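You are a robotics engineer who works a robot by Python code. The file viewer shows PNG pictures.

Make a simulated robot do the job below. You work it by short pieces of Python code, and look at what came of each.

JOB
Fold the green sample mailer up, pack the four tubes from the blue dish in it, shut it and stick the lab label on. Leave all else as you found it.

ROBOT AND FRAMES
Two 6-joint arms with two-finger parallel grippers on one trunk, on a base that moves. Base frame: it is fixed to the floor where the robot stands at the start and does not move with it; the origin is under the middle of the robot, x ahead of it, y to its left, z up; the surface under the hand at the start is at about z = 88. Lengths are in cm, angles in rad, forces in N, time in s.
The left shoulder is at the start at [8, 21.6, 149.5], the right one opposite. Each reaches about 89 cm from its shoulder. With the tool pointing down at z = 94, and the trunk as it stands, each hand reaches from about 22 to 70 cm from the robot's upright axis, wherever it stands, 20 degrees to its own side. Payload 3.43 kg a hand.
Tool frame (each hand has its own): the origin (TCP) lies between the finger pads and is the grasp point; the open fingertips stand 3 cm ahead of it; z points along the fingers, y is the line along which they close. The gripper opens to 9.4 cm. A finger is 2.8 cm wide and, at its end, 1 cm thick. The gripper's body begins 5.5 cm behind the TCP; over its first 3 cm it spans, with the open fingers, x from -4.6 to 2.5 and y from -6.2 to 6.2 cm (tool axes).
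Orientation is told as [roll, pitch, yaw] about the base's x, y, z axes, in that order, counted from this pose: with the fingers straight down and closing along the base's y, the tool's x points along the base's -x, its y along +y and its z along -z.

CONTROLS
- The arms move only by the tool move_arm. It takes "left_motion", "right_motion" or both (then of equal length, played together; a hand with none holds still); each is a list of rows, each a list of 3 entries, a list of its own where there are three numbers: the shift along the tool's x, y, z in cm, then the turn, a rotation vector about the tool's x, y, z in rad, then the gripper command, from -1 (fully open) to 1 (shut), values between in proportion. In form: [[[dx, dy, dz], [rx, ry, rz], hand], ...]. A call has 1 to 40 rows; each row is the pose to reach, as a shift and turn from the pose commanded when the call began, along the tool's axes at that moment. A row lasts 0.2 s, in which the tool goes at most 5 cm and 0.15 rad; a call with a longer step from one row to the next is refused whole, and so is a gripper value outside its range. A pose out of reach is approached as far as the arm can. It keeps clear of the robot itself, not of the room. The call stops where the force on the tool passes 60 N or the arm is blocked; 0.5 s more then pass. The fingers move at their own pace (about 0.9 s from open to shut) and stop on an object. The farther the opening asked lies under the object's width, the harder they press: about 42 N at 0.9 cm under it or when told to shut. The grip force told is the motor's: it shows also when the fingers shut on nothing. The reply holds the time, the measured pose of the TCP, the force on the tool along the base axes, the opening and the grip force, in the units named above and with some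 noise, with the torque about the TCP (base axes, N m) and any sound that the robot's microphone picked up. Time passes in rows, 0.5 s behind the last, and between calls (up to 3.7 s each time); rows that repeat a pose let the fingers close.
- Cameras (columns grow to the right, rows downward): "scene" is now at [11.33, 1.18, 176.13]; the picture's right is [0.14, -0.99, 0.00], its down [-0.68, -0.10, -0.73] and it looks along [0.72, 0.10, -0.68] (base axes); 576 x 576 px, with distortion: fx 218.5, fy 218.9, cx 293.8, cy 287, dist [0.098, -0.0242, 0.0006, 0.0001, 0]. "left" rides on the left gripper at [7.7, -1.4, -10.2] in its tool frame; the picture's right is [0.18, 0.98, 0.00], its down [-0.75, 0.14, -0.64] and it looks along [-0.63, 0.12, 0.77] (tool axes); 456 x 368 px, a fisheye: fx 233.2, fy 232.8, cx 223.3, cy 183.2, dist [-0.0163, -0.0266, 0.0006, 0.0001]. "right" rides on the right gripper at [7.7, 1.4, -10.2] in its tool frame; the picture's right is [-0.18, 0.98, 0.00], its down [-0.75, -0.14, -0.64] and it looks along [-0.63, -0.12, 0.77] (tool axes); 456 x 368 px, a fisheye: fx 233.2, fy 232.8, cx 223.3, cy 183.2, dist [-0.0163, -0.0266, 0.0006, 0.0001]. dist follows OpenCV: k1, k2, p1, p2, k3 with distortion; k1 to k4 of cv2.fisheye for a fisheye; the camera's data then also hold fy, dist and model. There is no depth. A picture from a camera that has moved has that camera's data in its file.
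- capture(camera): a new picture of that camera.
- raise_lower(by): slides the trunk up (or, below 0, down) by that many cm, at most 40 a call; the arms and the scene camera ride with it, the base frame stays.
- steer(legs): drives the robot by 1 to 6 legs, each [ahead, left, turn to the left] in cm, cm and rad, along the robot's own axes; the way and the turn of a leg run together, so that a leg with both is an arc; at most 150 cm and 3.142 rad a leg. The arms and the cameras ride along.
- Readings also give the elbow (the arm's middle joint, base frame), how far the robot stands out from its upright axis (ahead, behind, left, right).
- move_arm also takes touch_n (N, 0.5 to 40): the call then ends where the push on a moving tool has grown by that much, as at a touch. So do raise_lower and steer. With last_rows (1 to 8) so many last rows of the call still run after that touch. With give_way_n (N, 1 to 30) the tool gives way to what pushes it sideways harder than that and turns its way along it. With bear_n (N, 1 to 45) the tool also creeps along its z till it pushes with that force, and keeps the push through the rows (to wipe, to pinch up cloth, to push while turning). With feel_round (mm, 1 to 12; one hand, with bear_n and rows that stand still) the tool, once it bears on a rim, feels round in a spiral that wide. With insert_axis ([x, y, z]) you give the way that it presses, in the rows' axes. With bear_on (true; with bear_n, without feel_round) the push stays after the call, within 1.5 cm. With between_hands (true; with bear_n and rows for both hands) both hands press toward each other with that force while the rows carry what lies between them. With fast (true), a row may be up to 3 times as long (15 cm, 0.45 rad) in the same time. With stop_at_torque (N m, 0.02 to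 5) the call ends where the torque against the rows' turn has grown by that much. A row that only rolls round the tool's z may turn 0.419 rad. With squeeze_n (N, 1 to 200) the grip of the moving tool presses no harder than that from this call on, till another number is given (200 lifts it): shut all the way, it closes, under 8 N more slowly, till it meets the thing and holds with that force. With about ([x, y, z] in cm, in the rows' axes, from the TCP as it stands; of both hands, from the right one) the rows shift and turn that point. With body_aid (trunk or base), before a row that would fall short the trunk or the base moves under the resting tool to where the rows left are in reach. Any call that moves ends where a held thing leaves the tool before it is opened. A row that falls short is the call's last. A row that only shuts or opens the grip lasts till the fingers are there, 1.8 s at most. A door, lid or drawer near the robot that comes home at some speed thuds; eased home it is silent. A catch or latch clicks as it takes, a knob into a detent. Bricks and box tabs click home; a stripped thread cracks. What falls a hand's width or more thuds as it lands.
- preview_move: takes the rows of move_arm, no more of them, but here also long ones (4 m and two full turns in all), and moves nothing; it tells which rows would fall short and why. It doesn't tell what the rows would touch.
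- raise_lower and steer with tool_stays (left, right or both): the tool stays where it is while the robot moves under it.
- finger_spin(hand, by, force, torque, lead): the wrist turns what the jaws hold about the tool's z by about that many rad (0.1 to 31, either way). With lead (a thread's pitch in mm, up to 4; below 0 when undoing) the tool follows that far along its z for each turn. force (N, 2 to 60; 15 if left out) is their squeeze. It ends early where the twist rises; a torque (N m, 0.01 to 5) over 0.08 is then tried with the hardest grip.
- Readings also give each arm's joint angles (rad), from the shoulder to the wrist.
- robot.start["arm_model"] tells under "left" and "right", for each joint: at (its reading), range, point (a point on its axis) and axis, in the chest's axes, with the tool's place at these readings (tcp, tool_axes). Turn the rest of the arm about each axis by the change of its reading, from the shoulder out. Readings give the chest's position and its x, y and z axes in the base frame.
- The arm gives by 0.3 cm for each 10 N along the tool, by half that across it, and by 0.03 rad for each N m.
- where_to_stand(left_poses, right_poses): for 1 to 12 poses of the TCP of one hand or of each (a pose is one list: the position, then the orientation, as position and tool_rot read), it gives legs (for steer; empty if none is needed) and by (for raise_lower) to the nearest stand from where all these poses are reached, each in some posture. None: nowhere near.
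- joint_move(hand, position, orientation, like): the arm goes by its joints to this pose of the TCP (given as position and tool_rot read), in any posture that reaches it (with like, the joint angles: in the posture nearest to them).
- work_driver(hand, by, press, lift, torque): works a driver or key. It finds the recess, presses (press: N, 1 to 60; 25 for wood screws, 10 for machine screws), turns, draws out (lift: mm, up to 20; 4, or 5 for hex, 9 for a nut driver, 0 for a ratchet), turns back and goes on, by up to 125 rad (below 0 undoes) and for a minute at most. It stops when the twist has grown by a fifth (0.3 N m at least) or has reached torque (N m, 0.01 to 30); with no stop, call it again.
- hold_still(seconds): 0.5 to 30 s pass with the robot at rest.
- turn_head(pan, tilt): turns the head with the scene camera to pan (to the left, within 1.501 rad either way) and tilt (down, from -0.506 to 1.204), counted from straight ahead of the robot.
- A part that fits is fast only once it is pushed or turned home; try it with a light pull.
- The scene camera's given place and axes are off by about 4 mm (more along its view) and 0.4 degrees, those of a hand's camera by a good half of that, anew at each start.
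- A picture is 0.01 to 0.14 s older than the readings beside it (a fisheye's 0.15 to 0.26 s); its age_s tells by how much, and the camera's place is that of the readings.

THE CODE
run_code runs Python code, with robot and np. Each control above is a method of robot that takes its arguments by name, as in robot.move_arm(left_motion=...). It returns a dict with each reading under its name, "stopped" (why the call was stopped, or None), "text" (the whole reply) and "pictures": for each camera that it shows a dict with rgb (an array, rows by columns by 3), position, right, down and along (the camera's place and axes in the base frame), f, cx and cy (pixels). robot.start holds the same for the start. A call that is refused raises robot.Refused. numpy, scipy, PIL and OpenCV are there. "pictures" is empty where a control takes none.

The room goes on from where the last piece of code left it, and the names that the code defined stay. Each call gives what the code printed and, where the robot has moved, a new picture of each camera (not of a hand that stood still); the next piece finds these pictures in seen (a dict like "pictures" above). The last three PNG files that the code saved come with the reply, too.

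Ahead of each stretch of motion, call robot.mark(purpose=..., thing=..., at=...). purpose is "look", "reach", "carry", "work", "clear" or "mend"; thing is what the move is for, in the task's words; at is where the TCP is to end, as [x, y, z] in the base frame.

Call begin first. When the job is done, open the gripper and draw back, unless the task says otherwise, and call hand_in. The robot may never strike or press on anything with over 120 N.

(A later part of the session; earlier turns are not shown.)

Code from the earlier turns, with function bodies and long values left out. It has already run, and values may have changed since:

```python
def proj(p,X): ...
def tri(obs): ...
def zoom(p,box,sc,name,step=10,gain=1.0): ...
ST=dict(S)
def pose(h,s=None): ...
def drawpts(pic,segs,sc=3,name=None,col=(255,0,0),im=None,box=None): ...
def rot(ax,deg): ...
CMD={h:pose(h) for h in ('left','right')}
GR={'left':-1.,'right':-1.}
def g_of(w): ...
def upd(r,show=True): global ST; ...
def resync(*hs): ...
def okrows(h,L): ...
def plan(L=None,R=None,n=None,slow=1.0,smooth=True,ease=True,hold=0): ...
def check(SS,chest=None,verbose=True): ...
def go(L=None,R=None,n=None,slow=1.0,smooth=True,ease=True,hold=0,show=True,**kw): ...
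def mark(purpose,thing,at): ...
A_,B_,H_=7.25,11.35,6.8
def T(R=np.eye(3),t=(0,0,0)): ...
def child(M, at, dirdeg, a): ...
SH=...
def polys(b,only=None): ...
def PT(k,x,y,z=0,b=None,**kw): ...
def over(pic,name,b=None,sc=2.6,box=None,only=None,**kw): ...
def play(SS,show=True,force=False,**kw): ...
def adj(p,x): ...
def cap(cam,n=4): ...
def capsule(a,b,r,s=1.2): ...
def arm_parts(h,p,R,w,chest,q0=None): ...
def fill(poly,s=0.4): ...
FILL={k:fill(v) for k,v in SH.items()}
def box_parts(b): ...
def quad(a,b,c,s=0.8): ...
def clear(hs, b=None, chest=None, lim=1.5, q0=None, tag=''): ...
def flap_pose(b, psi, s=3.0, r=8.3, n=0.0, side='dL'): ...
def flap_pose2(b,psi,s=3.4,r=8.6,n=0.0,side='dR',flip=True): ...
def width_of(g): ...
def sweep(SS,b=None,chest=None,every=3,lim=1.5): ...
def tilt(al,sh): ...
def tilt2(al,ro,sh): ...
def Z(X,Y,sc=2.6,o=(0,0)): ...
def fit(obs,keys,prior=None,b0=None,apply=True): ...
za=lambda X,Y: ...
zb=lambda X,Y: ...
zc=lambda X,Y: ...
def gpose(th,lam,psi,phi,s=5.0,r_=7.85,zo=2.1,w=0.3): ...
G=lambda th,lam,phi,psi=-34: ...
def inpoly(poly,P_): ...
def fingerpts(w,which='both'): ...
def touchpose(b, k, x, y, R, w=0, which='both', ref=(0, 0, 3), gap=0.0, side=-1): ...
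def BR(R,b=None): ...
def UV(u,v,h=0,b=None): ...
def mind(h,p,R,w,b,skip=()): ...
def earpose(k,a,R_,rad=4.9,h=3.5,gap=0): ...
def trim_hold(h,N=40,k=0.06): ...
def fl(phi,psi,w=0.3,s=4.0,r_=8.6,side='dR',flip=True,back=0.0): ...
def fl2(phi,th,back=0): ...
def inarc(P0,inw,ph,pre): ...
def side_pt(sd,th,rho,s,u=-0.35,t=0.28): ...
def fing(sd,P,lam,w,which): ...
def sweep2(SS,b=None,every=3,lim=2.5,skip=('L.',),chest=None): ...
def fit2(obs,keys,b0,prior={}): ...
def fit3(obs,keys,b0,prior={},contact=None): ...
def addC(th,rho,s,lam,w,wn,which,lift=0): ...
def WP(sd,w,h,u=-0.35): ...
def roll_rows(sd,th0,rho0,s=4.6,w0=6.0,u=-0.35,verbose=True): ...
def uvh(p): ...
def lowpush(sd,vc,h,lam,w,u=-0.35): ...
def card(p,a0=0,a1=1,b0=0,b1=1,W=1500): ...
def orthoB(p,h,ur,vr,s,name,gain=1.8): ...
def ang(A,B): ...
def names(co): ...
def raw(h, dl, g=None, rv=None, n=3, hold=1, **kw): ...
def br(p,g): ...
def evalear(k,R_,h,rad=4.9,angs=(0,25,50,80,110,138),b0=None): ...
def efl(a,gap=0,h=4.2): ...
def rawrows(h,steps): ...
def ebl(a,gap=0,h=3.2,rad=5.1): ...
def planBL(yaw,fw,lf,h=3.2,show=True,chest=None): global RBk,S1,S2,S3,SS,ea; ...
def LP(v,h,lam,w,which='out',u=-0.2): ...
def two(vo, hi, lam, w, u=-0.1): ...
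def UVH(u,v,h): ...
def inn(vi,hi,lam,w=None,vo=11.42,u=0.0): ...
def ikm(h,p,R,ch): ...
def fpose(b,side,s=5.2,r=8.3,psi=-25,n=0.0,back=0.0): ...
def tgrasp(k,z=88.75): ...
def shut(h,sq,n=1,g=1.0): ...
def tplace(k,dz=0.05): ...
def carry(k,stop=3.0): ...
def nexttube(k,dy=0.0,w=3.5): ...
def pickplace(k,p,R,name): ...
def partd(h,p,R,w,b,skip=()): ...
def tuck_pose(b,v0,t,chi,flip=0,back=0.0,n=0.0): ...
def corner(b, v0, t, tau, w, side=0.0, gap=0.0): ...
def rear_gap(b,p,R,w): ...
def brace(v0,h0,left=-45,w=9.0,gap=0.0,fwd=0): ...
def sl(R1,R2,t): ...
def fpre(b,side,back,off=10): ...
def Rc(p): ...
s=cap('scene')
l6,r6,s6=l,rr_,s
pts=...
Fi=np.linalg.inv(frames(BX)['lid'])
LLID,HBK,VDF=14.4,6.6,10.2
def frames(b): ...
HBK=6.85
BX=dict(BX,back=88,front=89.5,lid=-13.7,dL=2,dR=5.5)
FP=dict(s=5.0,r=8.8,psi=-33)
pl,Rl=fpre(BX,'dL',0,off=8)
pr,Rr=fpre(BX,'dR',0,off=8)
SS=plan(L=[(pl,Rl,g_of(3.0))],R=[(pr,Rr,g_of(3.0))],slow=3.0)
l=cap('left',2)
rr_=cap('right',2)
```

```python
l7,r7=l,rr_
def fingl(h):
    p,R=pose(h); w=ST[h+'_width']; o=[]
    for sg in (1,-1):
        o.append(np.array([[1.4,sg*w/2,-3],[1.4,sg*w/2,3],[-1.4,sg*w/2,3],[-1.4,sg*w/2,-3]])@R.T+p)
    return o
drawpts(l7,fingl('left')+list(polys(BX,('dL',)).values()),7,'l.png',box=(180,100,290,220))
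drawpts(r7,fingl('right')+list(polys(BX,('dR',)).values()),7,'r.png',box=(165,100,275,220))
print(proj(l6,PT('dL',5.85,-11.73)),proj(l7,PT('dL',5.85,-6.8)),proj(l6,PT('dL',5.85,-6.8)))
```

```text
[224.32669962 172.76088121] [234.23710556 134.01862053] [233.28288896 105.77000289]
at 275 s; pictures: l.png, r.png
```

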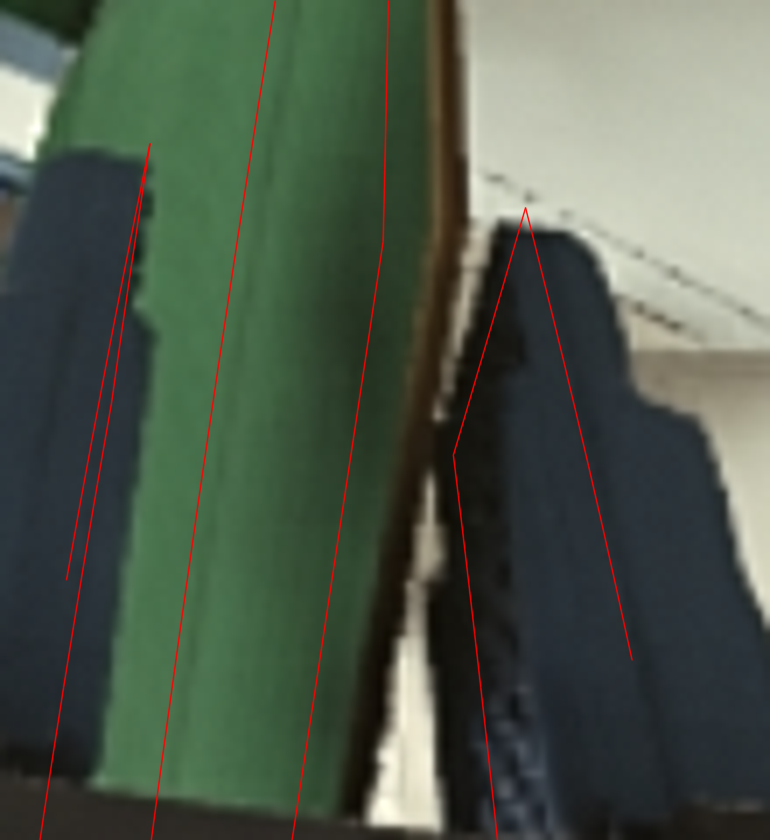

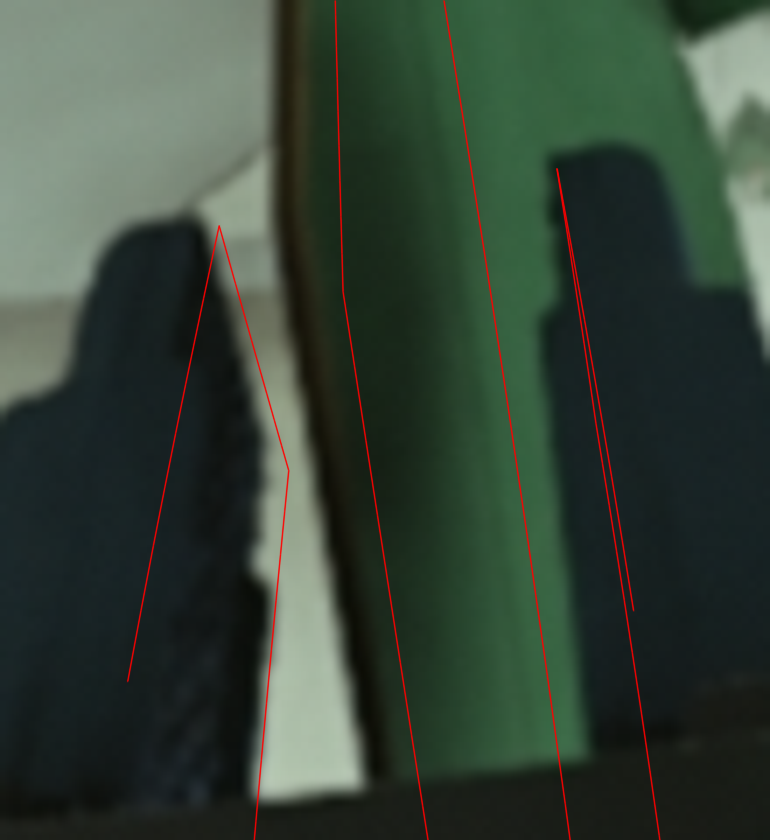

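```python
c=UV(0.15,0); BX=dict(BX,x=float(c[0]),y=float(c[1]),lid=-14.0)
r=robot.move_arm(left_motion=[[[0,0,0],[0,0,0],1.0]],right_motion=[[[0,0,0],[0,0,0],1.0]],squeeze_n=20); upd(r); GR['left']=GR['right']=1.0
def flaprows(aL,aR,lid=None):
    o={'left':[],'right':[]}
    for i,(a,b_) in enumerate(zip(aL,aR)):
        b=dict(BX,dL=a,dR=b_)
        if lid is not None: b['lid']=lid[i]
        o['left'].append((*fpose(b,'dL',**FP),1.0)); o['right'].append((*fpose(b,'dR',**FP),1.0))
    return o
aL=np.linspace(12,70,10); aR=np.linspace(15,76,10)
SS=flaprows(aL,aR); print([okrows(h,SS[h]) for h in SS]); check(SS)
for a,b_ in ((70,76),(70,137),(60,137),(137,70),(137,60),(137,80)):
    S=flaprows([a],[b_]); clear({h:(S[h][0][0],S[h][0][1],0.3) for h in S},None,None,2,tag=str((a,b_)))
```

```text
t 277.2 stopped: None chest [13.46, -2.13, 137.05]
  left [80.41, 12.19, 103.76] [-0.439 -0.896 -1.124] F [0.2, -2.8, 0.6] T [-0.07, 0.03, -0.08] w 0.65 gf 35.3
  right [77.86, -17.93, 103.51] [ 0.43  -0.884  0.91 ] F [-0.6, 3.3, 1.4] T [-0.02, 0.0, 0.06] w 0.68 gf 20.0
  | left joints allow a turn about the tool's z of: [1.571, -4.189] | right joints allow a turn about the tool's z of: [4.014, -1.92]
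[True, True]
left rows 10 err 0.00 margin 0.17 jump 0.19 elbow 104.1 q [-0.07  0.33  0.    1.88  0.29 -1.53 -0.21]
right rows 10 err 0.00 margin 0.21 jump 0.14 elbow 103.1 q [-0.16  0.27  0.    1.99  0.05 -1.53  0.05]
(70, 76) L e0.0 m0.48; R e0.0 m0.48
(70, 137) L e0.0 m0.48; R e0.0 m0.15; L.body/R.wrist 0.2
(60, 137) L e0.0 m0.45; R e0.0 m0.15; L.body/R.wrist 1.6
(137, 70) L e0.0 m0.24; R e0.0 m0.48; L.fore/R.body 0.2
(137, 60) L e0.0 m0.24; R e0.0 m0.47; L.wrist/R.body 1.6
(137, 80) L e0.0 m0.24; R e0.0 m0.47; L.wrist/R.body 0.1
at 277 s; pictures: scene, right, left
```

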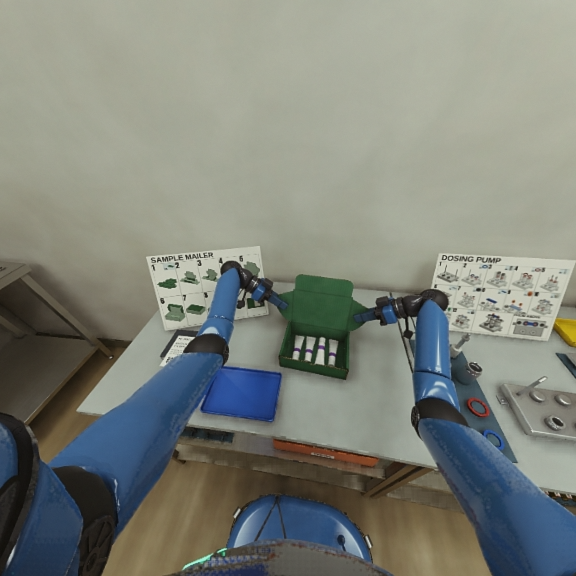

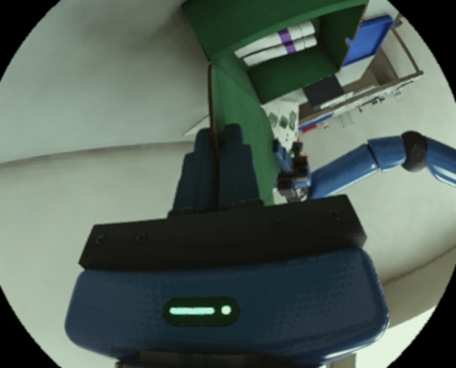

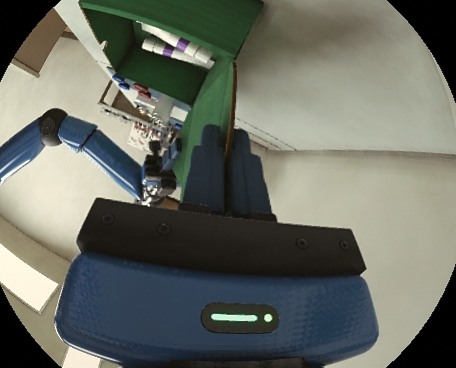

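```python
aR=np.linspace(17,88,11); aL=np.minimum(45,np.linspace(13,84,11))
SS=flaprows(aL,aR); assert all(okrows(h,SS[h]) for h in SS)
mark('work','right dust flap of the mailer lid',SS['right'][-1][0]); play(SS)
l=cap('left',2); rr_=cap('right',2); s=cap('scene',2); b=dict(BX,dL=45,dR=88)
over(l,'l.png',b=b,sc=2,only=('lid','dL','tuck','back','sL','sR','front')); over(rr_,'r.png',b=b,sc=2,only=('lid','dR','tuck','back','sL','sR','front'))
```

```text
t 279.9 stopped: None chest [13.53, -2.11, 137.05]
  left [77.55, 11.16, 104.58] [-0.272 -0.774 -0.657] F [-0.4, 2.9, -0.6] T [0.01, 0.04, 0.0] w 0.64 gf 35.2
  right [73.95, -12.92, 104.73] [ 0.009 -0.721 -0.06 ] F [0.2, -2.3, -1.1] T [0.08, 0.01, -0.06] w 0.68 gf 19.4
  | left joints allow a turn about the tool's z of: [2.269, -3.491] | right joints allow a turn about the tool's z of: [2.618, -3.142]
at 280 s; pictures: scene, right, left, l.png, r.png
```

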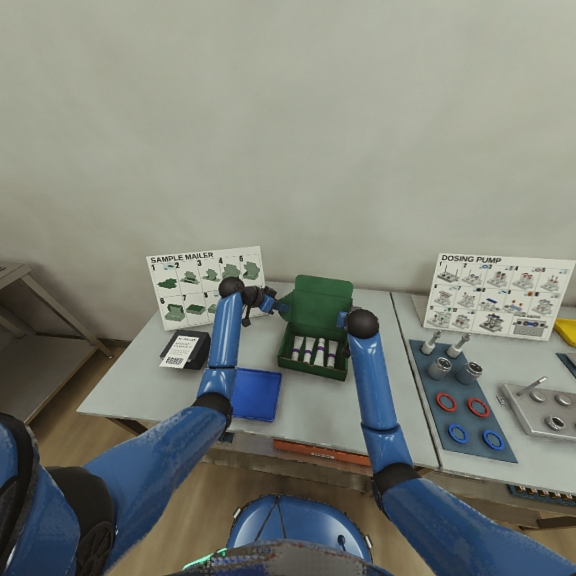

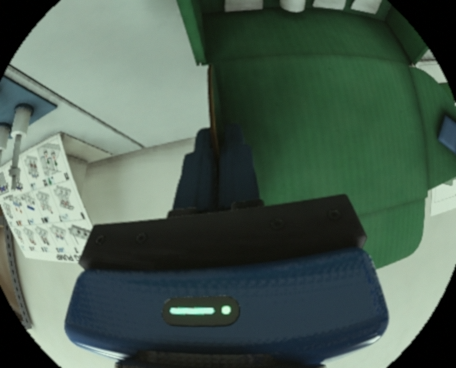

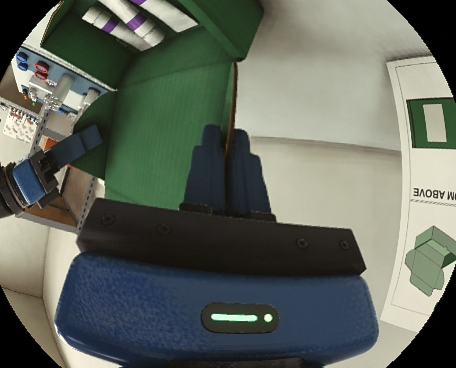

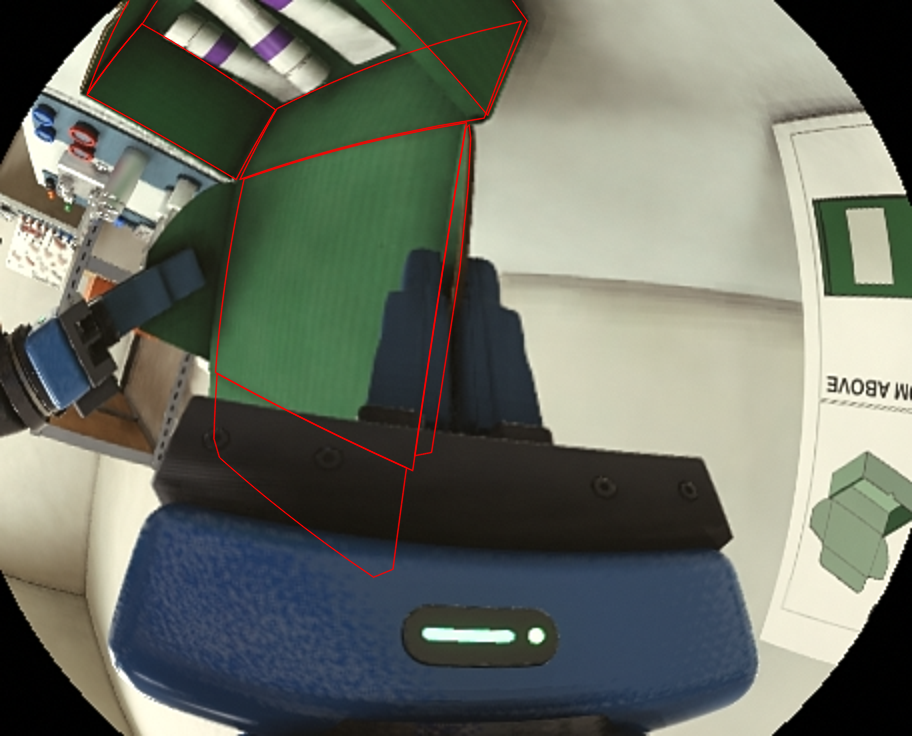

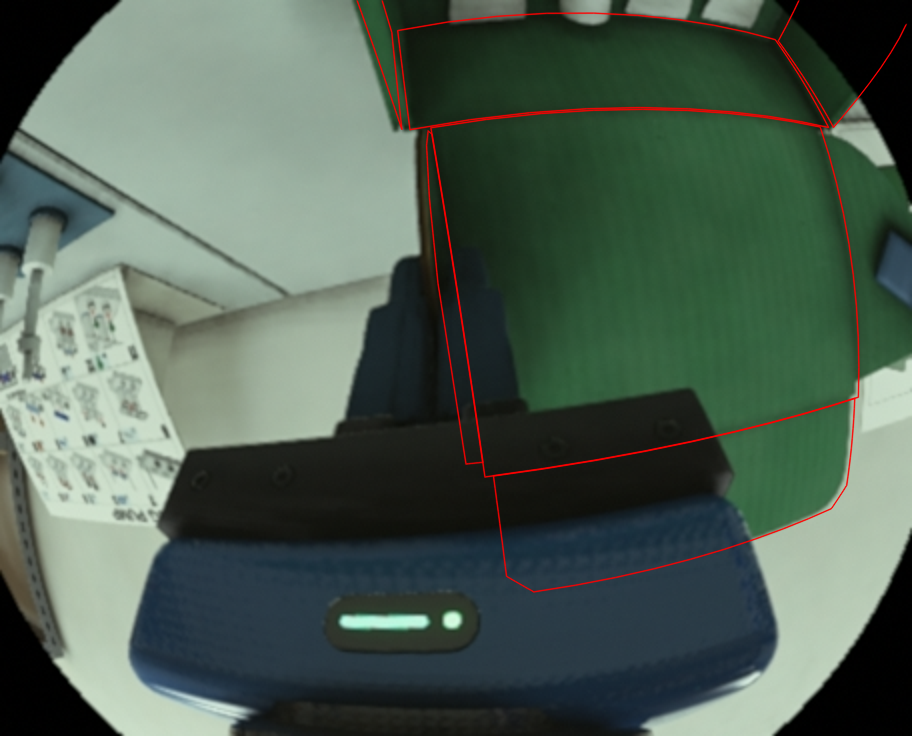

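```python
aR=[95,103,111,119,126,132,136,138,138]; SS=flaprows([45]*len(aR),aR); assert okrows('right',SS['right'])
sweep2(SS,lambda i:dict(BX,dL=45,dR=aR[i]),4,1.2,skip=())
play({'right':SS['right']})
rr_=cap('right',2); l=cap('left',2); zoom(l,(0,0,300,260),3,'l.png',20,1.4); zoom(rr_,(100,0,456,260),3,'r.png',20,1.6)
```

```text
0 L e0.0 m0.37; R e0.0 m0.42; L.f+/dL 0.0; L.f-/dL 0.0; R.f+/dR 0.0; R.f-/dR 0.0
4 L e0.0 m0.37; R e0.0 m0.22; L.f+/dL 0.0; L.f-/dL 0.0; R.f+/lid 1.0; R.f+/dR 0.0; R.f-/dR 0.0; L.body/R.body 7.9
8 L e0.0 m0.37; R e0.0 m0.14; L.f+/dL 0.0; L.f-/dL 0.0; R.f+/lid 0.7; R.f+/dR 0.0; R.f-/dR 0.0; R.body/tuck 1.1; L.body/R.wrist 4.1
t 282.0 stopped: None chest [13.51, -2.16, 137.05]
  left [77.38, 11.32, 104.51] [-0.267 -0.775 -0.654] F [0.8, 5.5, -0.4] T [-0.02, -0.07, 0.11] w 0.64 gf 34.5
  right [75.89, -9.48, 104.4] [-0.288 -0.789 -0.689] F [-1.5, -5.3, -1.2] T [0.07, 0.03, 0.01] w 0.66 gf 19.0
  | right joints allow a turn about the tool's z of: [1.92, -4.014]
at 282 s; pictures: scene, right, l.png, r.png
```

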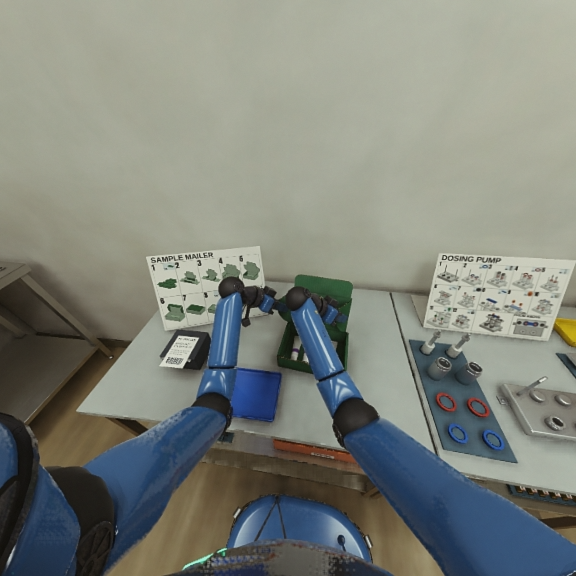

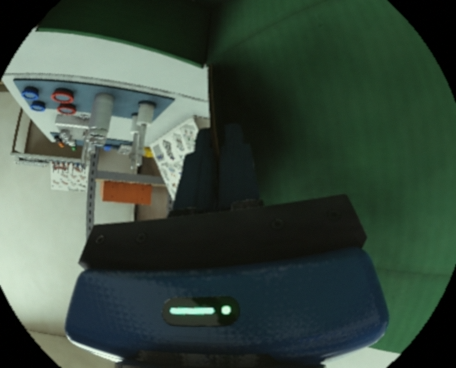

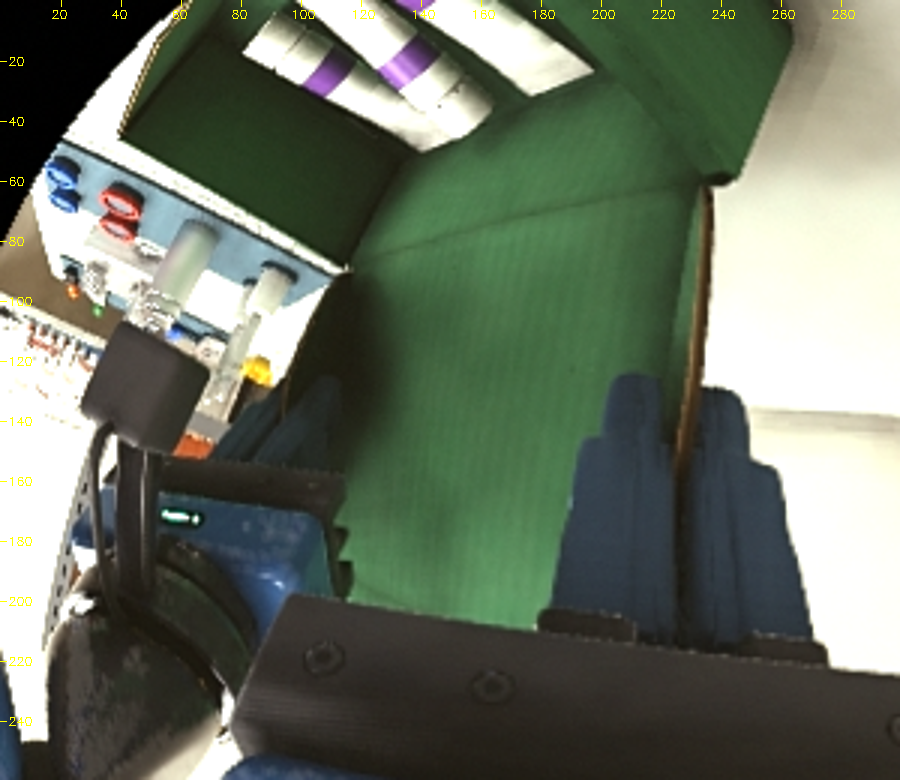

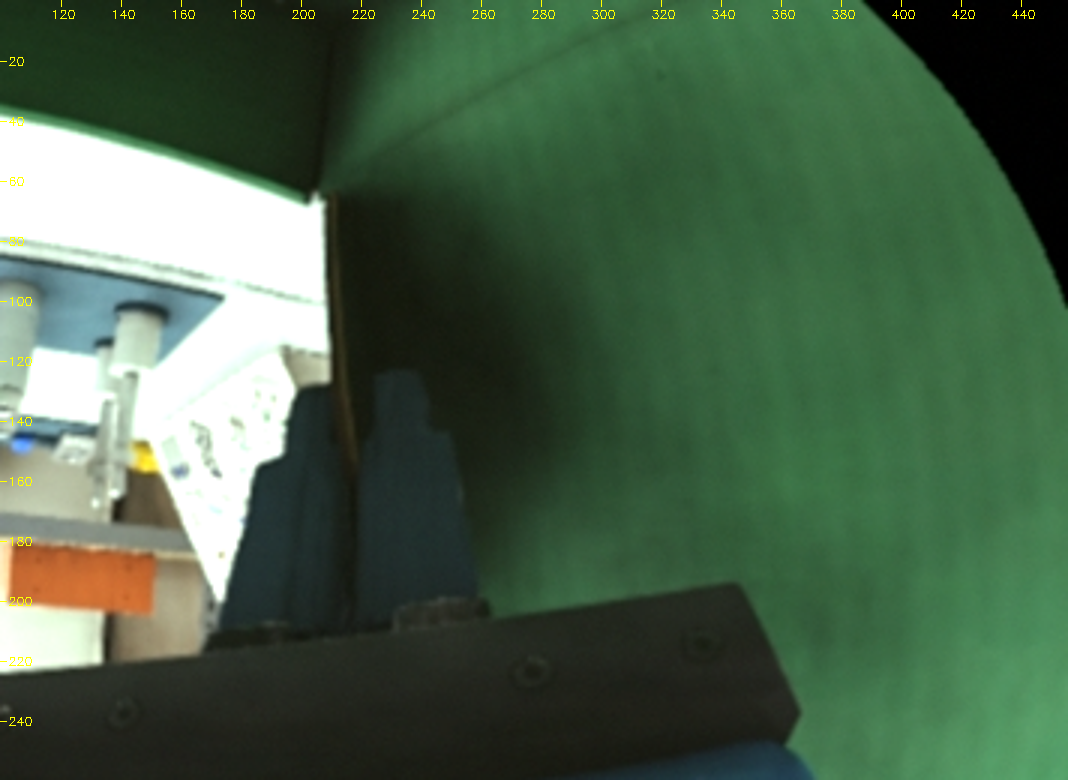

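```python
aR=[133,126,118,110,102,96,93,92]; SS=flaprows([45]*len(aR),aR)
S=SS['right']+[(SS['right'][-1][0],SS['right'][-1][1],g_of(3.6))]*4
play({'right':S})
rr_=cap('right',2); l=cap('left',2)
drawpts(rr_,[polys(dict(BX,dR=a),('dR',))['dR'] for a in (80,90,100)]+list(polys(BX,('lid','sR','iR')).values()),5,'r.png',box=(150,20,300,220))
```

```text
t 284.9 stopped: None chest [13.52, -2.14, 137.05]
  left [77.59, 11.05, 104.55] [-0.272 -0.773 -0.661] F [0.0, 0.3, 0.0] T [-0.03, 0.01, 0.0] w 0.64 gf 35.1
  right [74.26, -12.51, 104.95] [-0.013 -0.719 -0.106] F [0.2, -0.8, -0.2] T [-0.02, -0.02, 0.0] w 3.56 gf 0.0
  | right joints allow a turn about the tool's z of: [2.618, -3.316]
at 285 s; pictures: scene, right, r.png
```

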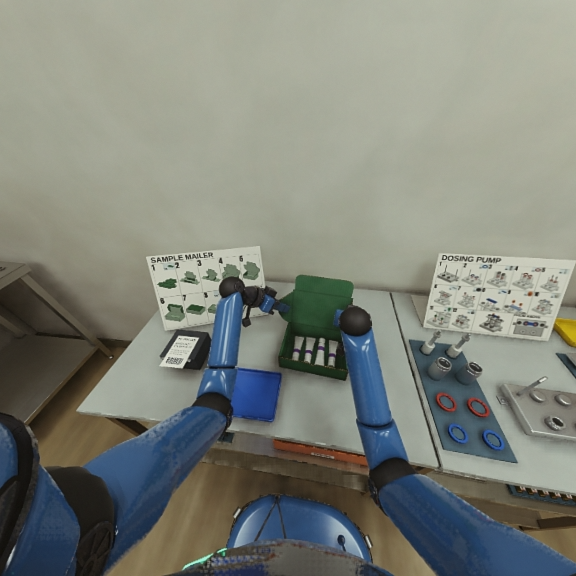

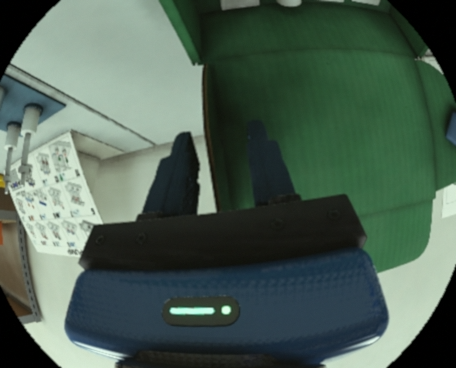

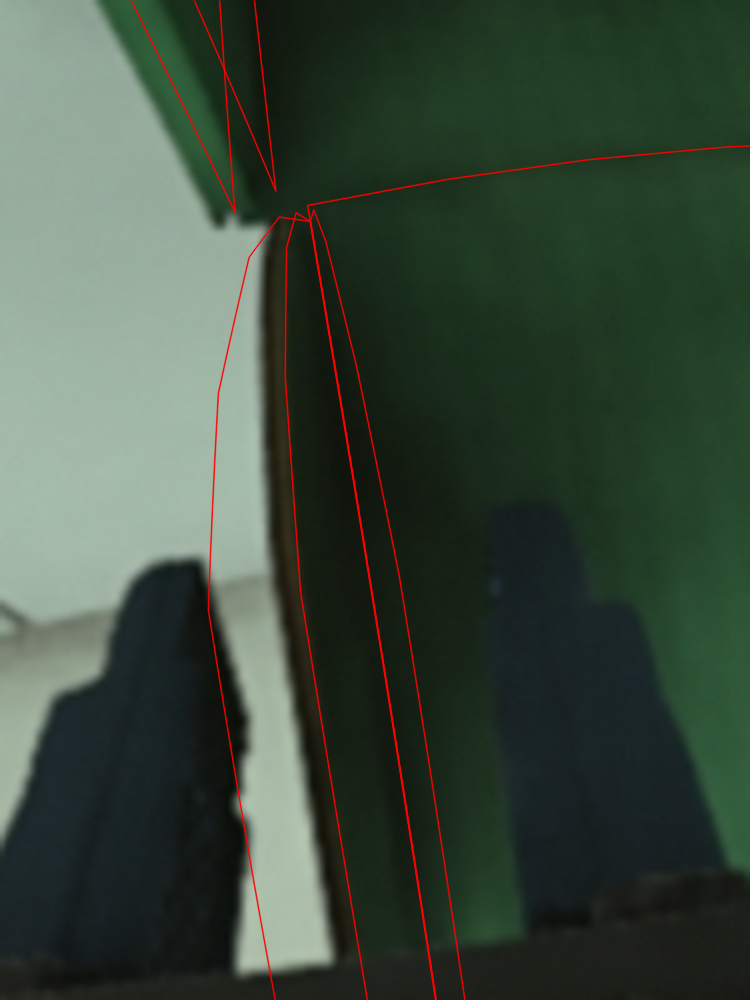

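```python
BX=dict(BX,dR=90,dL=45)
for v0,chi,t in ((-4,42,5.0),(-5,40,5.2),(-5,36,5.2),(-4,45,5.3)):
    p,R=tuck_pose(BX,v0,t,chi); pl_,Rl_=fpose(dict(BX,dL=138),'dL',**FP)
    print(v0,chi,t,'ik %.1f/%.2f'%ikm('right',p,R,ST['chest position'])[1:],'pre %.1f/%.2f'%ikm('right',p-R[:,2]*6,R,ST['chest position'])[1:])
    clear({'left':(pl_,Rl_,0.65),'right':(p,R,0.65)},None,None,2,q0={'right':ikm('right',p,R,ST['chest position'])[0]},tag='  fold')
    b=dict(BX,dL=90,tuck=100); p,R=tuck_pose(b,v0,t,chi); pl_,Rl_=fpose(b,'dL',**FP)
    print('   end',partd('right',p,R,0.65,b,skip=('tuck',)),'|',partd('left',pl_,Rl_,0.65,b,skip=('dL',)))
    clear({'left':(pl_,Rl_,0.65),'right':(p,R,0.65)},None,None,2,tag='  end')
```

```text
-4 42 5.0 ik 0.0/0.08 pre 0.0/0.00
  fold L e0.0 m0.23; R e0.0 m0.08; L.body/R.f+ 1.6
   end f/lid 1.7 body/dR 1.0 | f/lid 1.9 body/tuck 2.1
  end L e0.0 m0.48; R e0.0 m0.70; L.body/R.f- 6.9
-5 40 5.2 ik 0.0/0.05 pre 0.4/0.00
  fold L e0.0 m0.23; R e0.0 m0.05; L.body/R.f+ 2.2
   end f/lid 1.9 body/dR 1.0 | f/lid 1.9 body/tuck 2.1
  end L e0.0 m0.48; R e0.0 m0.67; L.body/R.f- 7.8
-5 36 5.2 ik 0.0/0.03 pre 0.7/0.00
  fold L e0.0 m0.23; R e0.0 m0.03; L.body/R.f+ 2.2
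   end f/lid 1.9 body/dR 1.3 | f/lid 1.9 body/tuck 2.1
  end L e0.0 m0.48; R e0.0 m0.65; L.body/R.f- 8.0
-4 45 5.3 ik 0.0/0.10 pre 0.0/0.02
  fold L e0.0 m0.23; R e0.0 m0.10; L.body/R.f+ 1.8
   end f/lid 2.1 body/dR 0.9 | f/lid 1.9 body/tuck 2.1
  end L e0.0 m0.48; R e0.0 m0.66; L.body/R.f- 6.6
at 285 s; pictures: none, as the robot has not moved
```

```python
TP=dict(v0=-4.6,t=5.2,chi=43)
def tpre(b,dv=0,dt=0,off=8):
    p,R=tuck_pose(b,**TP); F=frames(b)['tuck']; c=F[:3,3]+F[:3,0]*4.3
    p2,R2=tuck_pose(dict(b,tuck=b['tuck']+off),**TP); Q=R2@R.T
    p=c+Q@(p-c); return p+F[:3,1]*dv+R2@R.T@F[:3,0]*dt,R2
p0,R0_=CMD['right']; p3,R3=tpre(BX,-7.5,3.2); p4,R4=tpre(BX)
W=[(p0-R0_[:,2]*5.0,R0_),(np.array([73.5,-16,114.5]),sl(R0_,R3,0.45)),(p3,R3,g_of(3.6))]
SS=plan(R=W,slow=1.15); check(SS); sweep2(SS,BX,1,2.0)
print(p3,p4)
```

```text
right rows 15 err 0.52 margin 0.00 jump 0.19 elbow 103.4 q [ 0.09  0.98  0.    1.07  0.86 -2.01 -1.12]
0 L e0.0 m0.36; R e0.0 m0.39; R.f+/dR 1.9; R.f-/dR 1.6
1 L e0.0 m0.36; R e0.0 m0.29; R.f-/dR 1.6
2 L e0.0 m0.36; R e0.0 m0.25; R.f-/dR 1.8
3 L e0.0 m0.36; R e0.0 m0.22
4 L e0.0 m0.36; R e0.0 m0.18
5 L e0.0 m0.36; R e0.0 m0.15
6 L e0.0 m0.36; R e0.0 m0.12
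7 L e0.0 m0.36; R e0.0 m0.09
8 L e0.0 m0.36; R e0.0 m0.06
9 L e0.0 m0.36; R e0.0 m0.04
10 L e0.0 m0.36; R e0.0 m0.02; R.f-/tuck 2.0
11 L e0.0 m0.36; R e0.1 m0.00; R.f-/tuck 1.5
12 L e0.0 m0.36; R e0.4 m0.00; R.f-/tuck 1.3
13 L e0.0 m0.36; R e0.5 m0.00; R.f-/tuck 1.6
14 L e0.0 m0.36; R e0.5 m0.00; R.f-/tuck 1.9
[ 82.25498466 -15.37060224 117.14203573] [ 82.41255721  -7.85904375 113.97317791]
at 285 s; pictures: none, as the robot has not moved
```

```python
for zz in (140,142,144):
    CH=[13.5,-2.16,zz]
    o=['%s %.1f/%.2f'%(n_,*ikm(h,*pz,CH)[1:]) for n_,h,pz in [('pre','right',(p3,R3)),('tuck0','right',tuck_pose(BX,**TP)),('L45','left',fpose(BX,'dL',**FP)),('L138','left',fpose(dict(BX,dL=138),'dL',**FP)),
      ('brace','left',brace(2,4,-30,9,fwd=0)),('brace10','left',brace(2,4,-25,7,fwd=10)),('brace5','left',brace(2,4,-30,5,fwd=5)),
      ('corner22','right',corner(dict(BX,lid=22,tuck=60),-3,3.5,30,9)),('corner62','right',corner(dict(BX,lid=62,tuck=105),-3,3.5,25,6))]]
    print(zz,o)
```

```text
140 ['pre 0.0/0.02', 'tuck0 0.0/0.12', 'L45 0.0/0.43', 'L138 0.0/0.29', 'brace 0.4/0.18', 'brace10 0.0/0.57', 'brace5 0.0/0.55', 'corner22 0.0/0.04', 'corner62 0.0/0.18']
142 ['pre 0.0/0.05', 'tuck0 0.0/0.16', 'L45 0.0/0.47', 'L138 0.0/0.33', 'brace 1.0/0.18', 'brace10 0.0/0.63', 'brace5 0.0/0.61', 'corner22 0.0/0.09', 'corner62 0.0/0.24']
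144 ['pre 0.0/0.08', 'tuck0 0.0/0.19', 'L45 0.0/0.51', 'L138 0.0/0.36', 'brace 1.7/0.18', 'brace10 0.0/0.70', 'brace5 0.0/0.56', 'corner22 0.0/0.14', 'corner62 0.0/0.29']
at 285 s; pictures: none, as the robot has not moved
```

```python
mark('clear','right dust flap of the mailer lid',p0-R0_[:,2]*5.5+[0,0,6])
go(R=[(p0-R0_[:,2]*5.5,R0_)],n=3,show=False)
keep=CMD['left']; before=pose('left')[0]
r=robot.raise_lower(by=6,tool_stays='left'); upd(r); resync('right')
print(pose('left')[0]-before, keep[0]-before)
p0,R0_=CMD['right']
W=[(np.array([75,-17,116.3]),sl(R0_,R3,0.5)),(p3,R3,g_of(3.6))]
SS=plan(R=W,slow=1.1); check(SS); sweep2(SS,BX,1,2.0)
```

```text
t 287.5 stopped: None chest [13.51, -2.11, 142.76]
  left [77.56, 11.07, 104.51] [-0.273 -0.778 -0.658] F [0.2, 1.1, -0.1] T [-0.11, 0.0, -0.01] w 0.64 gf 34.9
  right [70.57, -12.03, 115.15] [-0.013 -0.719 -0.106] F [0.5, 0.4, -0.1] T [0.01, -0.02, 0.03] w 3.56 gf 0.1
[-0.02  0.02 -0.05] [ 0.03515074 -0.02895299 -0.0278314 ]
right rows 14 err 0.00 margin 0.06 jump 0.18 elbow 109.2 q [ 0.09  0.92  0.    1.02  0.82 -1.95 -1.21]
0 L e0.0 m0.49; R e0.0 m0.26
1 L e0.0 m0.49; R e0.0 m0.27
2 L e0.0 m0.49; R e0.0 m0.28
3 L e0.0 m0.49; R e0.0 m0.27
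4 L e0.0 m0.49; R e0.0 m0.25
5 L e0.0 m0.49; R e0.0 m0.22
6 L e0.0 m0.49; R e0.0 m0.20
7 L e0.0 m0.49; R e0.0 m0.17
8 L e0.0 m0.49; R e0.0 m0.14
9 L e0.0 m0.49; R e0.0 m0.11
10 L e0.0 m0.49; R e0.0 m0.09; R.f-/tuck 2.0
11 L e0.0 m0.49; R e0.0 m0.07; R.f-/tuck 1.7
12 L e0.0 m0.49; R e0.0 m0.06; R.f-/tuck 1.8
13 L e0.0 m0.49; R e0.0 m0.06; R.f-/tuck 1.9
at 287 s; pictures: scene, right
```

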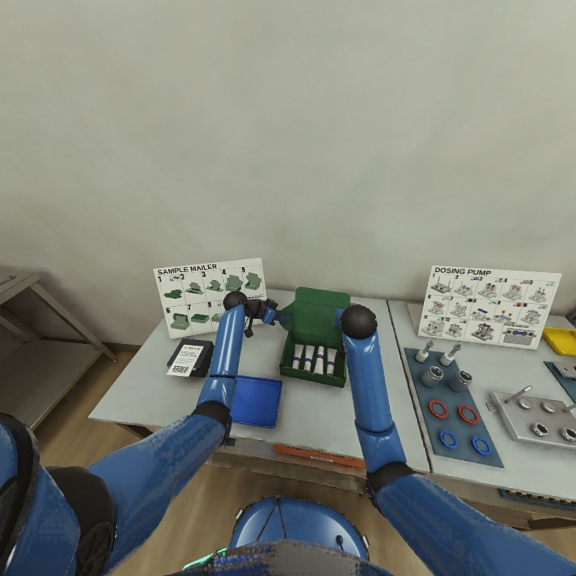

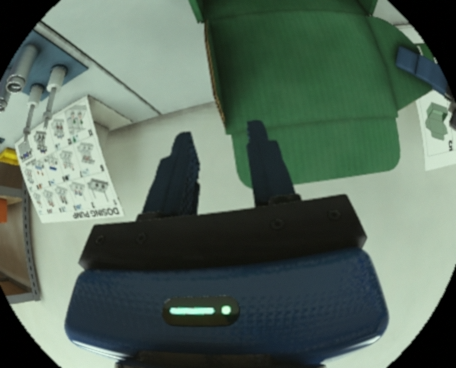

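```python
r8=cap('right'); s8=cap('scene')
mark('reach','tuck flap of the mailer lid',p4); play(SS)
rr_=cap('right',3)
over(r8,'l.png',sc=3,box=(150,0,456,220),only=('lid','dR','tuck','back','dL'))
over(rr_,'r.png',sc=3,box=(100,0,400,230),only=('lid','dR','tuck','back','sR'))
```

```text
t 290.7 stopped: None chest [13.53, -2.12, 142.76]
  left [77.59, 11.04, 104.54] [-0.272 -0.776 -0.659] F [0.3, 0.4, -0.2] T [-0.06, 0.06, -0.03] w 0.64 gf 35.1
  right [82.34, -15.32, 117.15] [ 0.193 -0.74   1.361] F [-0.2, 0.5, 0.0] T [-0.03, -0.02, -0.02] w 3.56 gf 0.1
  | right joints allow a turn about the tool's z of: [4.189, -1.745]
at 291 s; pictures: scene, right, l.png, r.png
```

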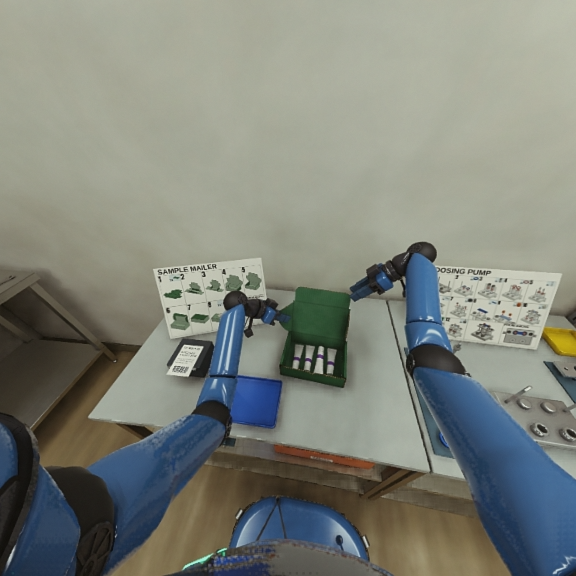

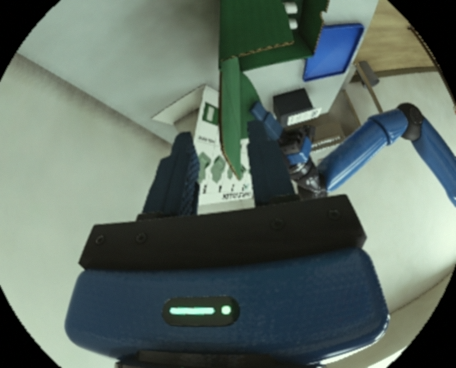

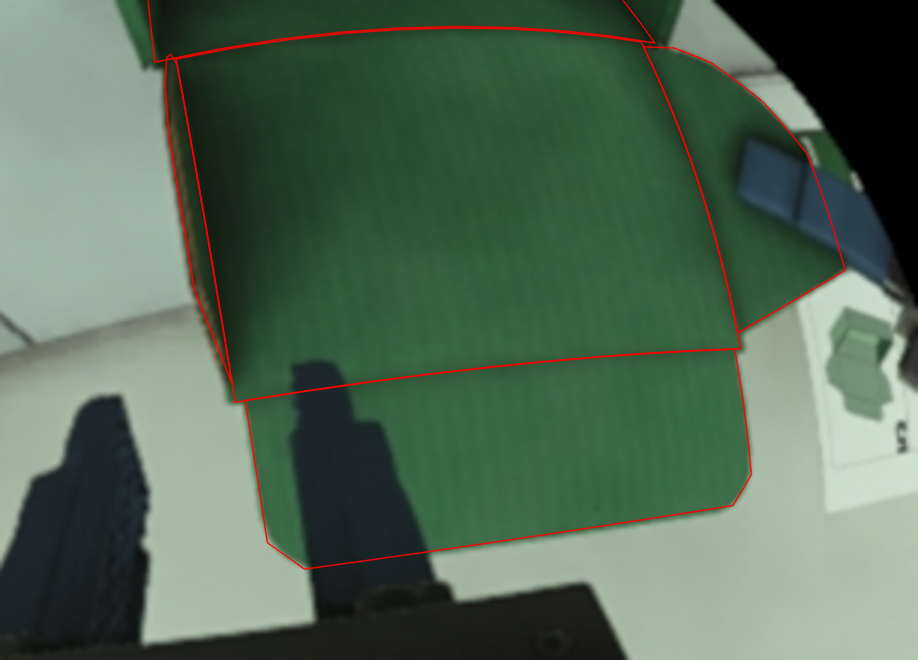

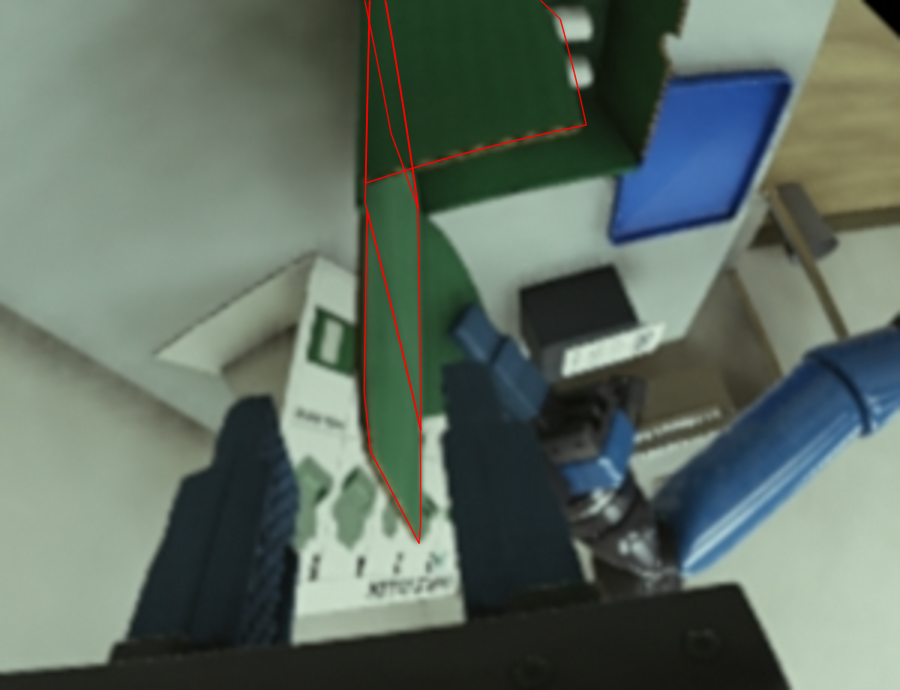

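```python
p4,R4=tuck_pose(BX,**TP,n=0.05)
SS=plan(R=[(p4,R4,g_of(2.6))],slow=2.6); check(SS)
play(SS,show=False)
r=shut('right',25)
assert 0.4<r['right_width']<1.0
aL=[48,54,62,70,78,86,94,102,110,118,125,131,135,138,138]; SS={'left':flaprows(aL,aL)['left']}; assert okrows('left',SS['left']); check(SS)
sweep2(SS,lambda i:dict(BX,dL=aL[i]),4,1.2,skip=())
```

```text
right rows 5 err 0.00 margin 0.08 jump 0.06 elbow 124.0 q [-0.02  0.98  0.    0.79  0.81 -1.84 -1.16]
t 293.8 stopped: None chest [13.55, -2.13, 142.76]
  left [77.59, 11.03, 104.53] [-0.271 -0.777 -0.661] F [-0.4, -0.3, -0.6] T [-0.02, 0.03, -0.05] w 0.64 gf 35.4
  right [82.39, -7.88, 113.86] [ 0.377 -0.714  1.24 ] F [1.5, -0.4, 0.4] T [0.04, -0.04, 0.02] w 0.65 gf 28.0
  | right joints allow a turn about the tool's z of: [4.014, -1.745]
left rows 15 err 0.00 margin 0.34 jump 0.17 elbow 108.5 q [-0.54  0.56  0.    1.26 -0.82 -1.67  1.03]
0 L e0.0 m0.51; R e0.0 m0.16; L.f+/dL 0.0; L.f-/dL 0.0; R.f+/tuck 0.4; R.f-/tuck 0.2
4 L e0.0 m0.66; R e0.0 m0.16; L.f+/dL 0.0; L.f-/dL 0.0; R.f+/tuck 0.4; R.f-/tuck 0.2
8 L e0.0 m0.55; R e0.0 m0.16; L.f+/dL 0.0; L.f-/dL 0.0; R.f+/tuck 0.4; R.f-/tuck 0.2; L.body/R.f+ 6.4
12 L e0.0 m0.36; R e0.0 m0.16; L.f+/dL 0.0; L.f-/lid 0.8; L.f-/dL 0.0; R.f+/tuck 0.4; R.f-/tuck 0.2; L.body/R.f+ 2.4
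14 L e0.0 m0.34; R e0.0 m0.16; L.f+/dL 0.0; L.f-/lid 0.7; L.f-/dL 0.0; L.body/tuck 1.1; R.f+/tuck 0.4; R.f-/tuck 0.2; L.body/R.f+ 1.8
at 294 s; pictures: scene, right
```

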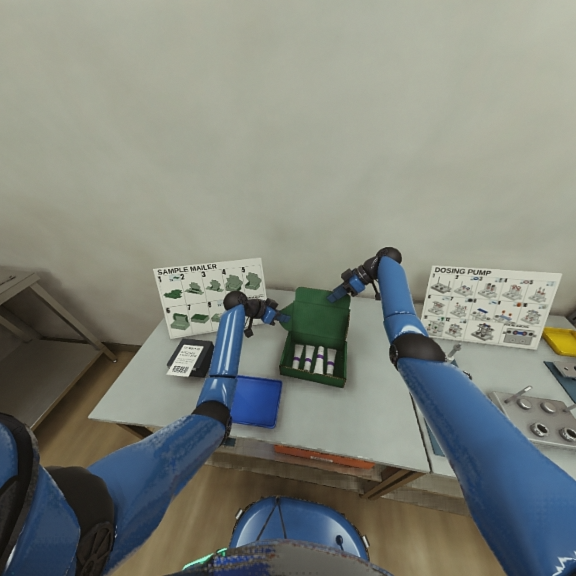

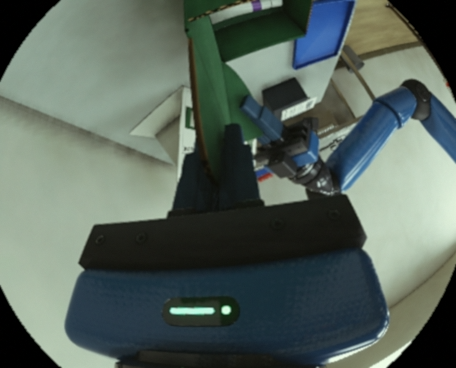

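```python
mark('work','left dust flap of the mailer lid',SS['left'][-1][0]); play(SS)
l=cap('left',2); b=dict(BX,dL=138)
over(l,'l.png',b=b,sc=2.4,only=('lid','dL','dR','tuck','back','sL','sR','front'))
```

```text
t 296.9 stopped: None chest [13.52, -2.26, 142.77]
  left [77.0, 3.92, 104.6] [ 0.287 -0.785  0.53 ] F [0.2, 2.4, 0.7] T [-0.2, -0.03, -0.01] w 0.64 gf 34.8
  right [82.28, -7.84, 113.87] [ 0.377 -0.71   1.245] F [-1.1, -2.1, 0.3] T [-0.05, 0.03, 0.15] w 0.65 gf 27.9
  | left joints allow a turn about the tool's z of: [4.014, -1.92]
at 297 s; pictures: scene, left, l.png
```

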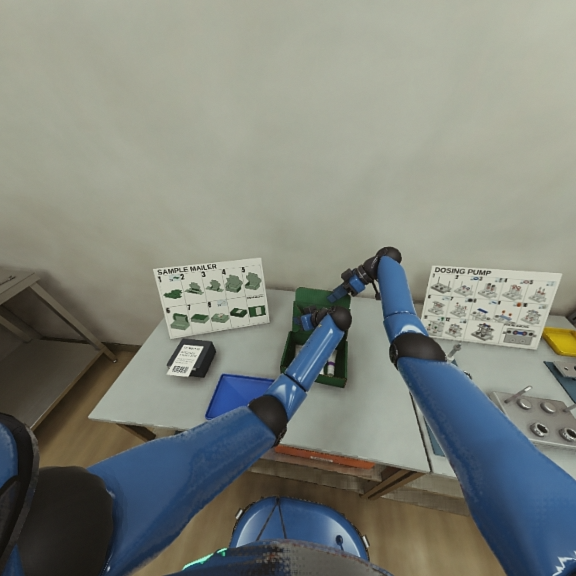

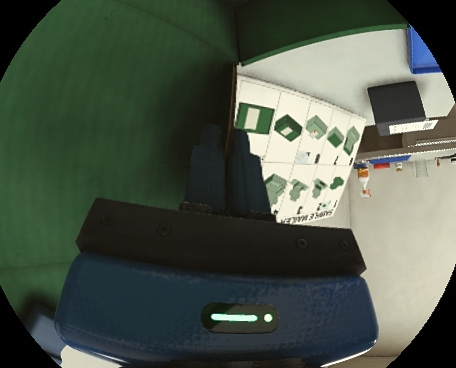

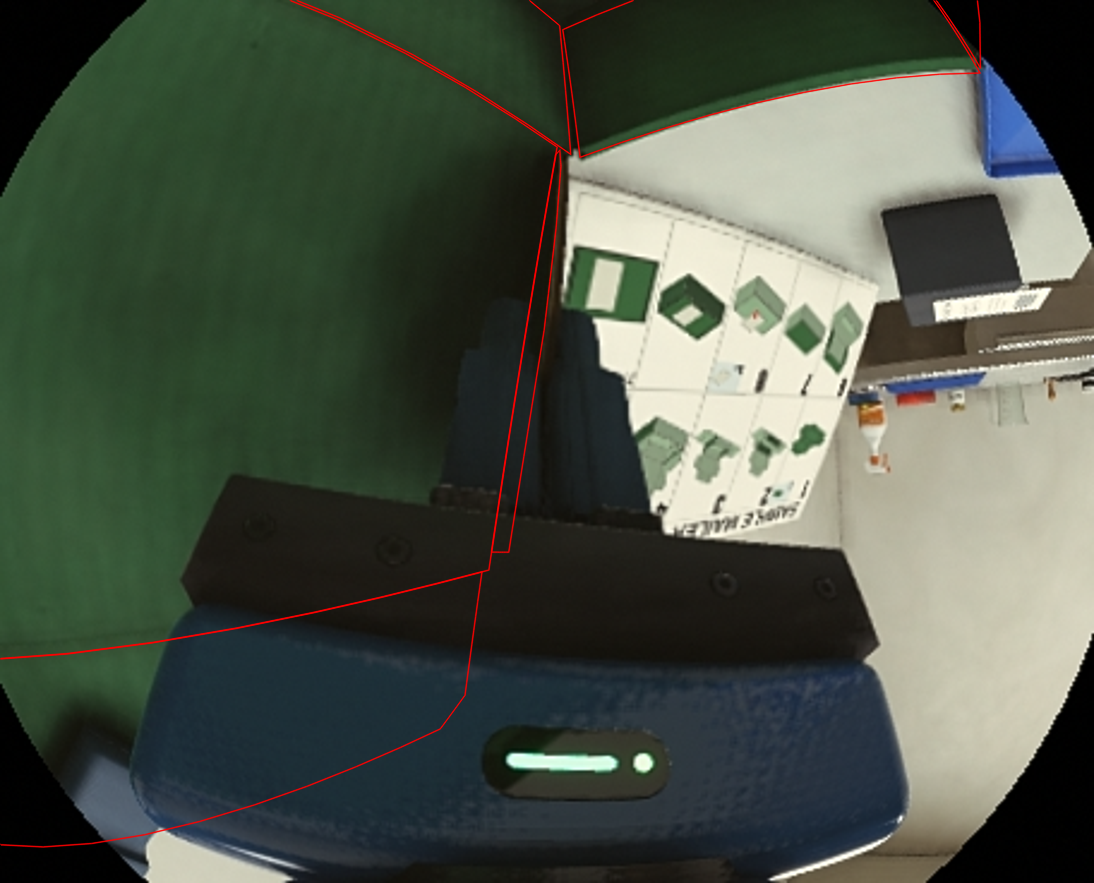

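```python
def both(seq):
    o={'left':[],'right':[]}
    for b in seq:
        o['left'].append((*fpose(b,'dL',**FP),1.0)); o['right'].append((*tuck_pose(b,**TP),1.0))
    return o
aL=[133,126,118,110,102,96,92]+[91]*11
th=[0,0,0,3,9,16,24,32,40,48,56,64,72,80,87,93,97,99]
seq=[dict(BX,dL=a,tuck=t) for a,t in zip(aL,th)]
SS=both(seq); print([okrows(h,SS[h]) for h in SS]); check(SS); sweep2(SS,lambda i:seq[i],3,1.5,skip=('L.f','R.f'))
```

```text
[True, True]
left rows 18 err 0.00 margin 0.38 jump 0.15 elbow 108.6 q [-0.26  0.25  0.    1.81 -0.14 -1.36  0.18]
right rows 18 err 0.00 margin 0.17 jump 0.17 elbow 107.0 q [-0.1   0.09  0.    1.74  1.07 -0.67 -2.5 ]
0 L e0.0 m0.38; R e0.0 m0.17; L.body/R.f+ 3.1
3 L e0.0 m0.55; R e0.0 m0.17; L.body/R.f+ 6.5
6 L e0.0 m0.64; R e0.0 m0.26
9 L e0.0 m0.65; R e0.0 m0.50; L.body/R.f+ 7.5
12 L e0.0 m0.65; R e0.0 m0.74; L.body/tuck 1.5; L.body/R.f+ 7.2
15 L e0.0 m0.65; R e0.0 m0.71; R.body/dR 1.4; L.body/R.f- 7.2
17 L e0.0 m0.65; R e0.0 m0.50; R.body/dR 0.8; L.body/R.f- 7.2
at 297 s; pictures: none, as the robot has not moved
```

```python
th[-2:]=[96,97]; seq=[dict(BX,dL=a,tuck=t) for a,t in zip(aL,th)]; SS=both(seq)
mark('work','tuck flap of the mailer lid',SS['right'][-1][0]); play(SS)
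l=cap('left',2); rr_=cap('right',2); b=seq[-1]
over(l,'l.png',b=b,sc=2,only=('lid','dL','dR','tuck','back','sL','sR','front')); over(rr_,'r.png',b=b,sc=2,only=('lid','dL','dR','tuck','back','sL','sR','front'))
```

```text
t 301.1 stopped: None chest [13.48, -2.22, 142.77]
  left [75.91, 7.65, 104.96] [ 0.007 -0.727 -0.071] F [-2.0, -0.5, 0.9] T [-0.1, -0.31, -0.04] w 0.64 gf 35.0
  right [75.79, -7.37, 109.91] [-1.448 -0.114  2.236] F [1.3, 1.1, -1.1] T [-0.06, 0.29, -0.14] w 0.66 gf 28.5
  | left joints allow a turn about the tool's z of: [3.142, -2.793] | right joints allow a turn about the tool's z of: [5.411, -0.524]
at 301 s; pictures: scene, right, left, l.png, r.png
```

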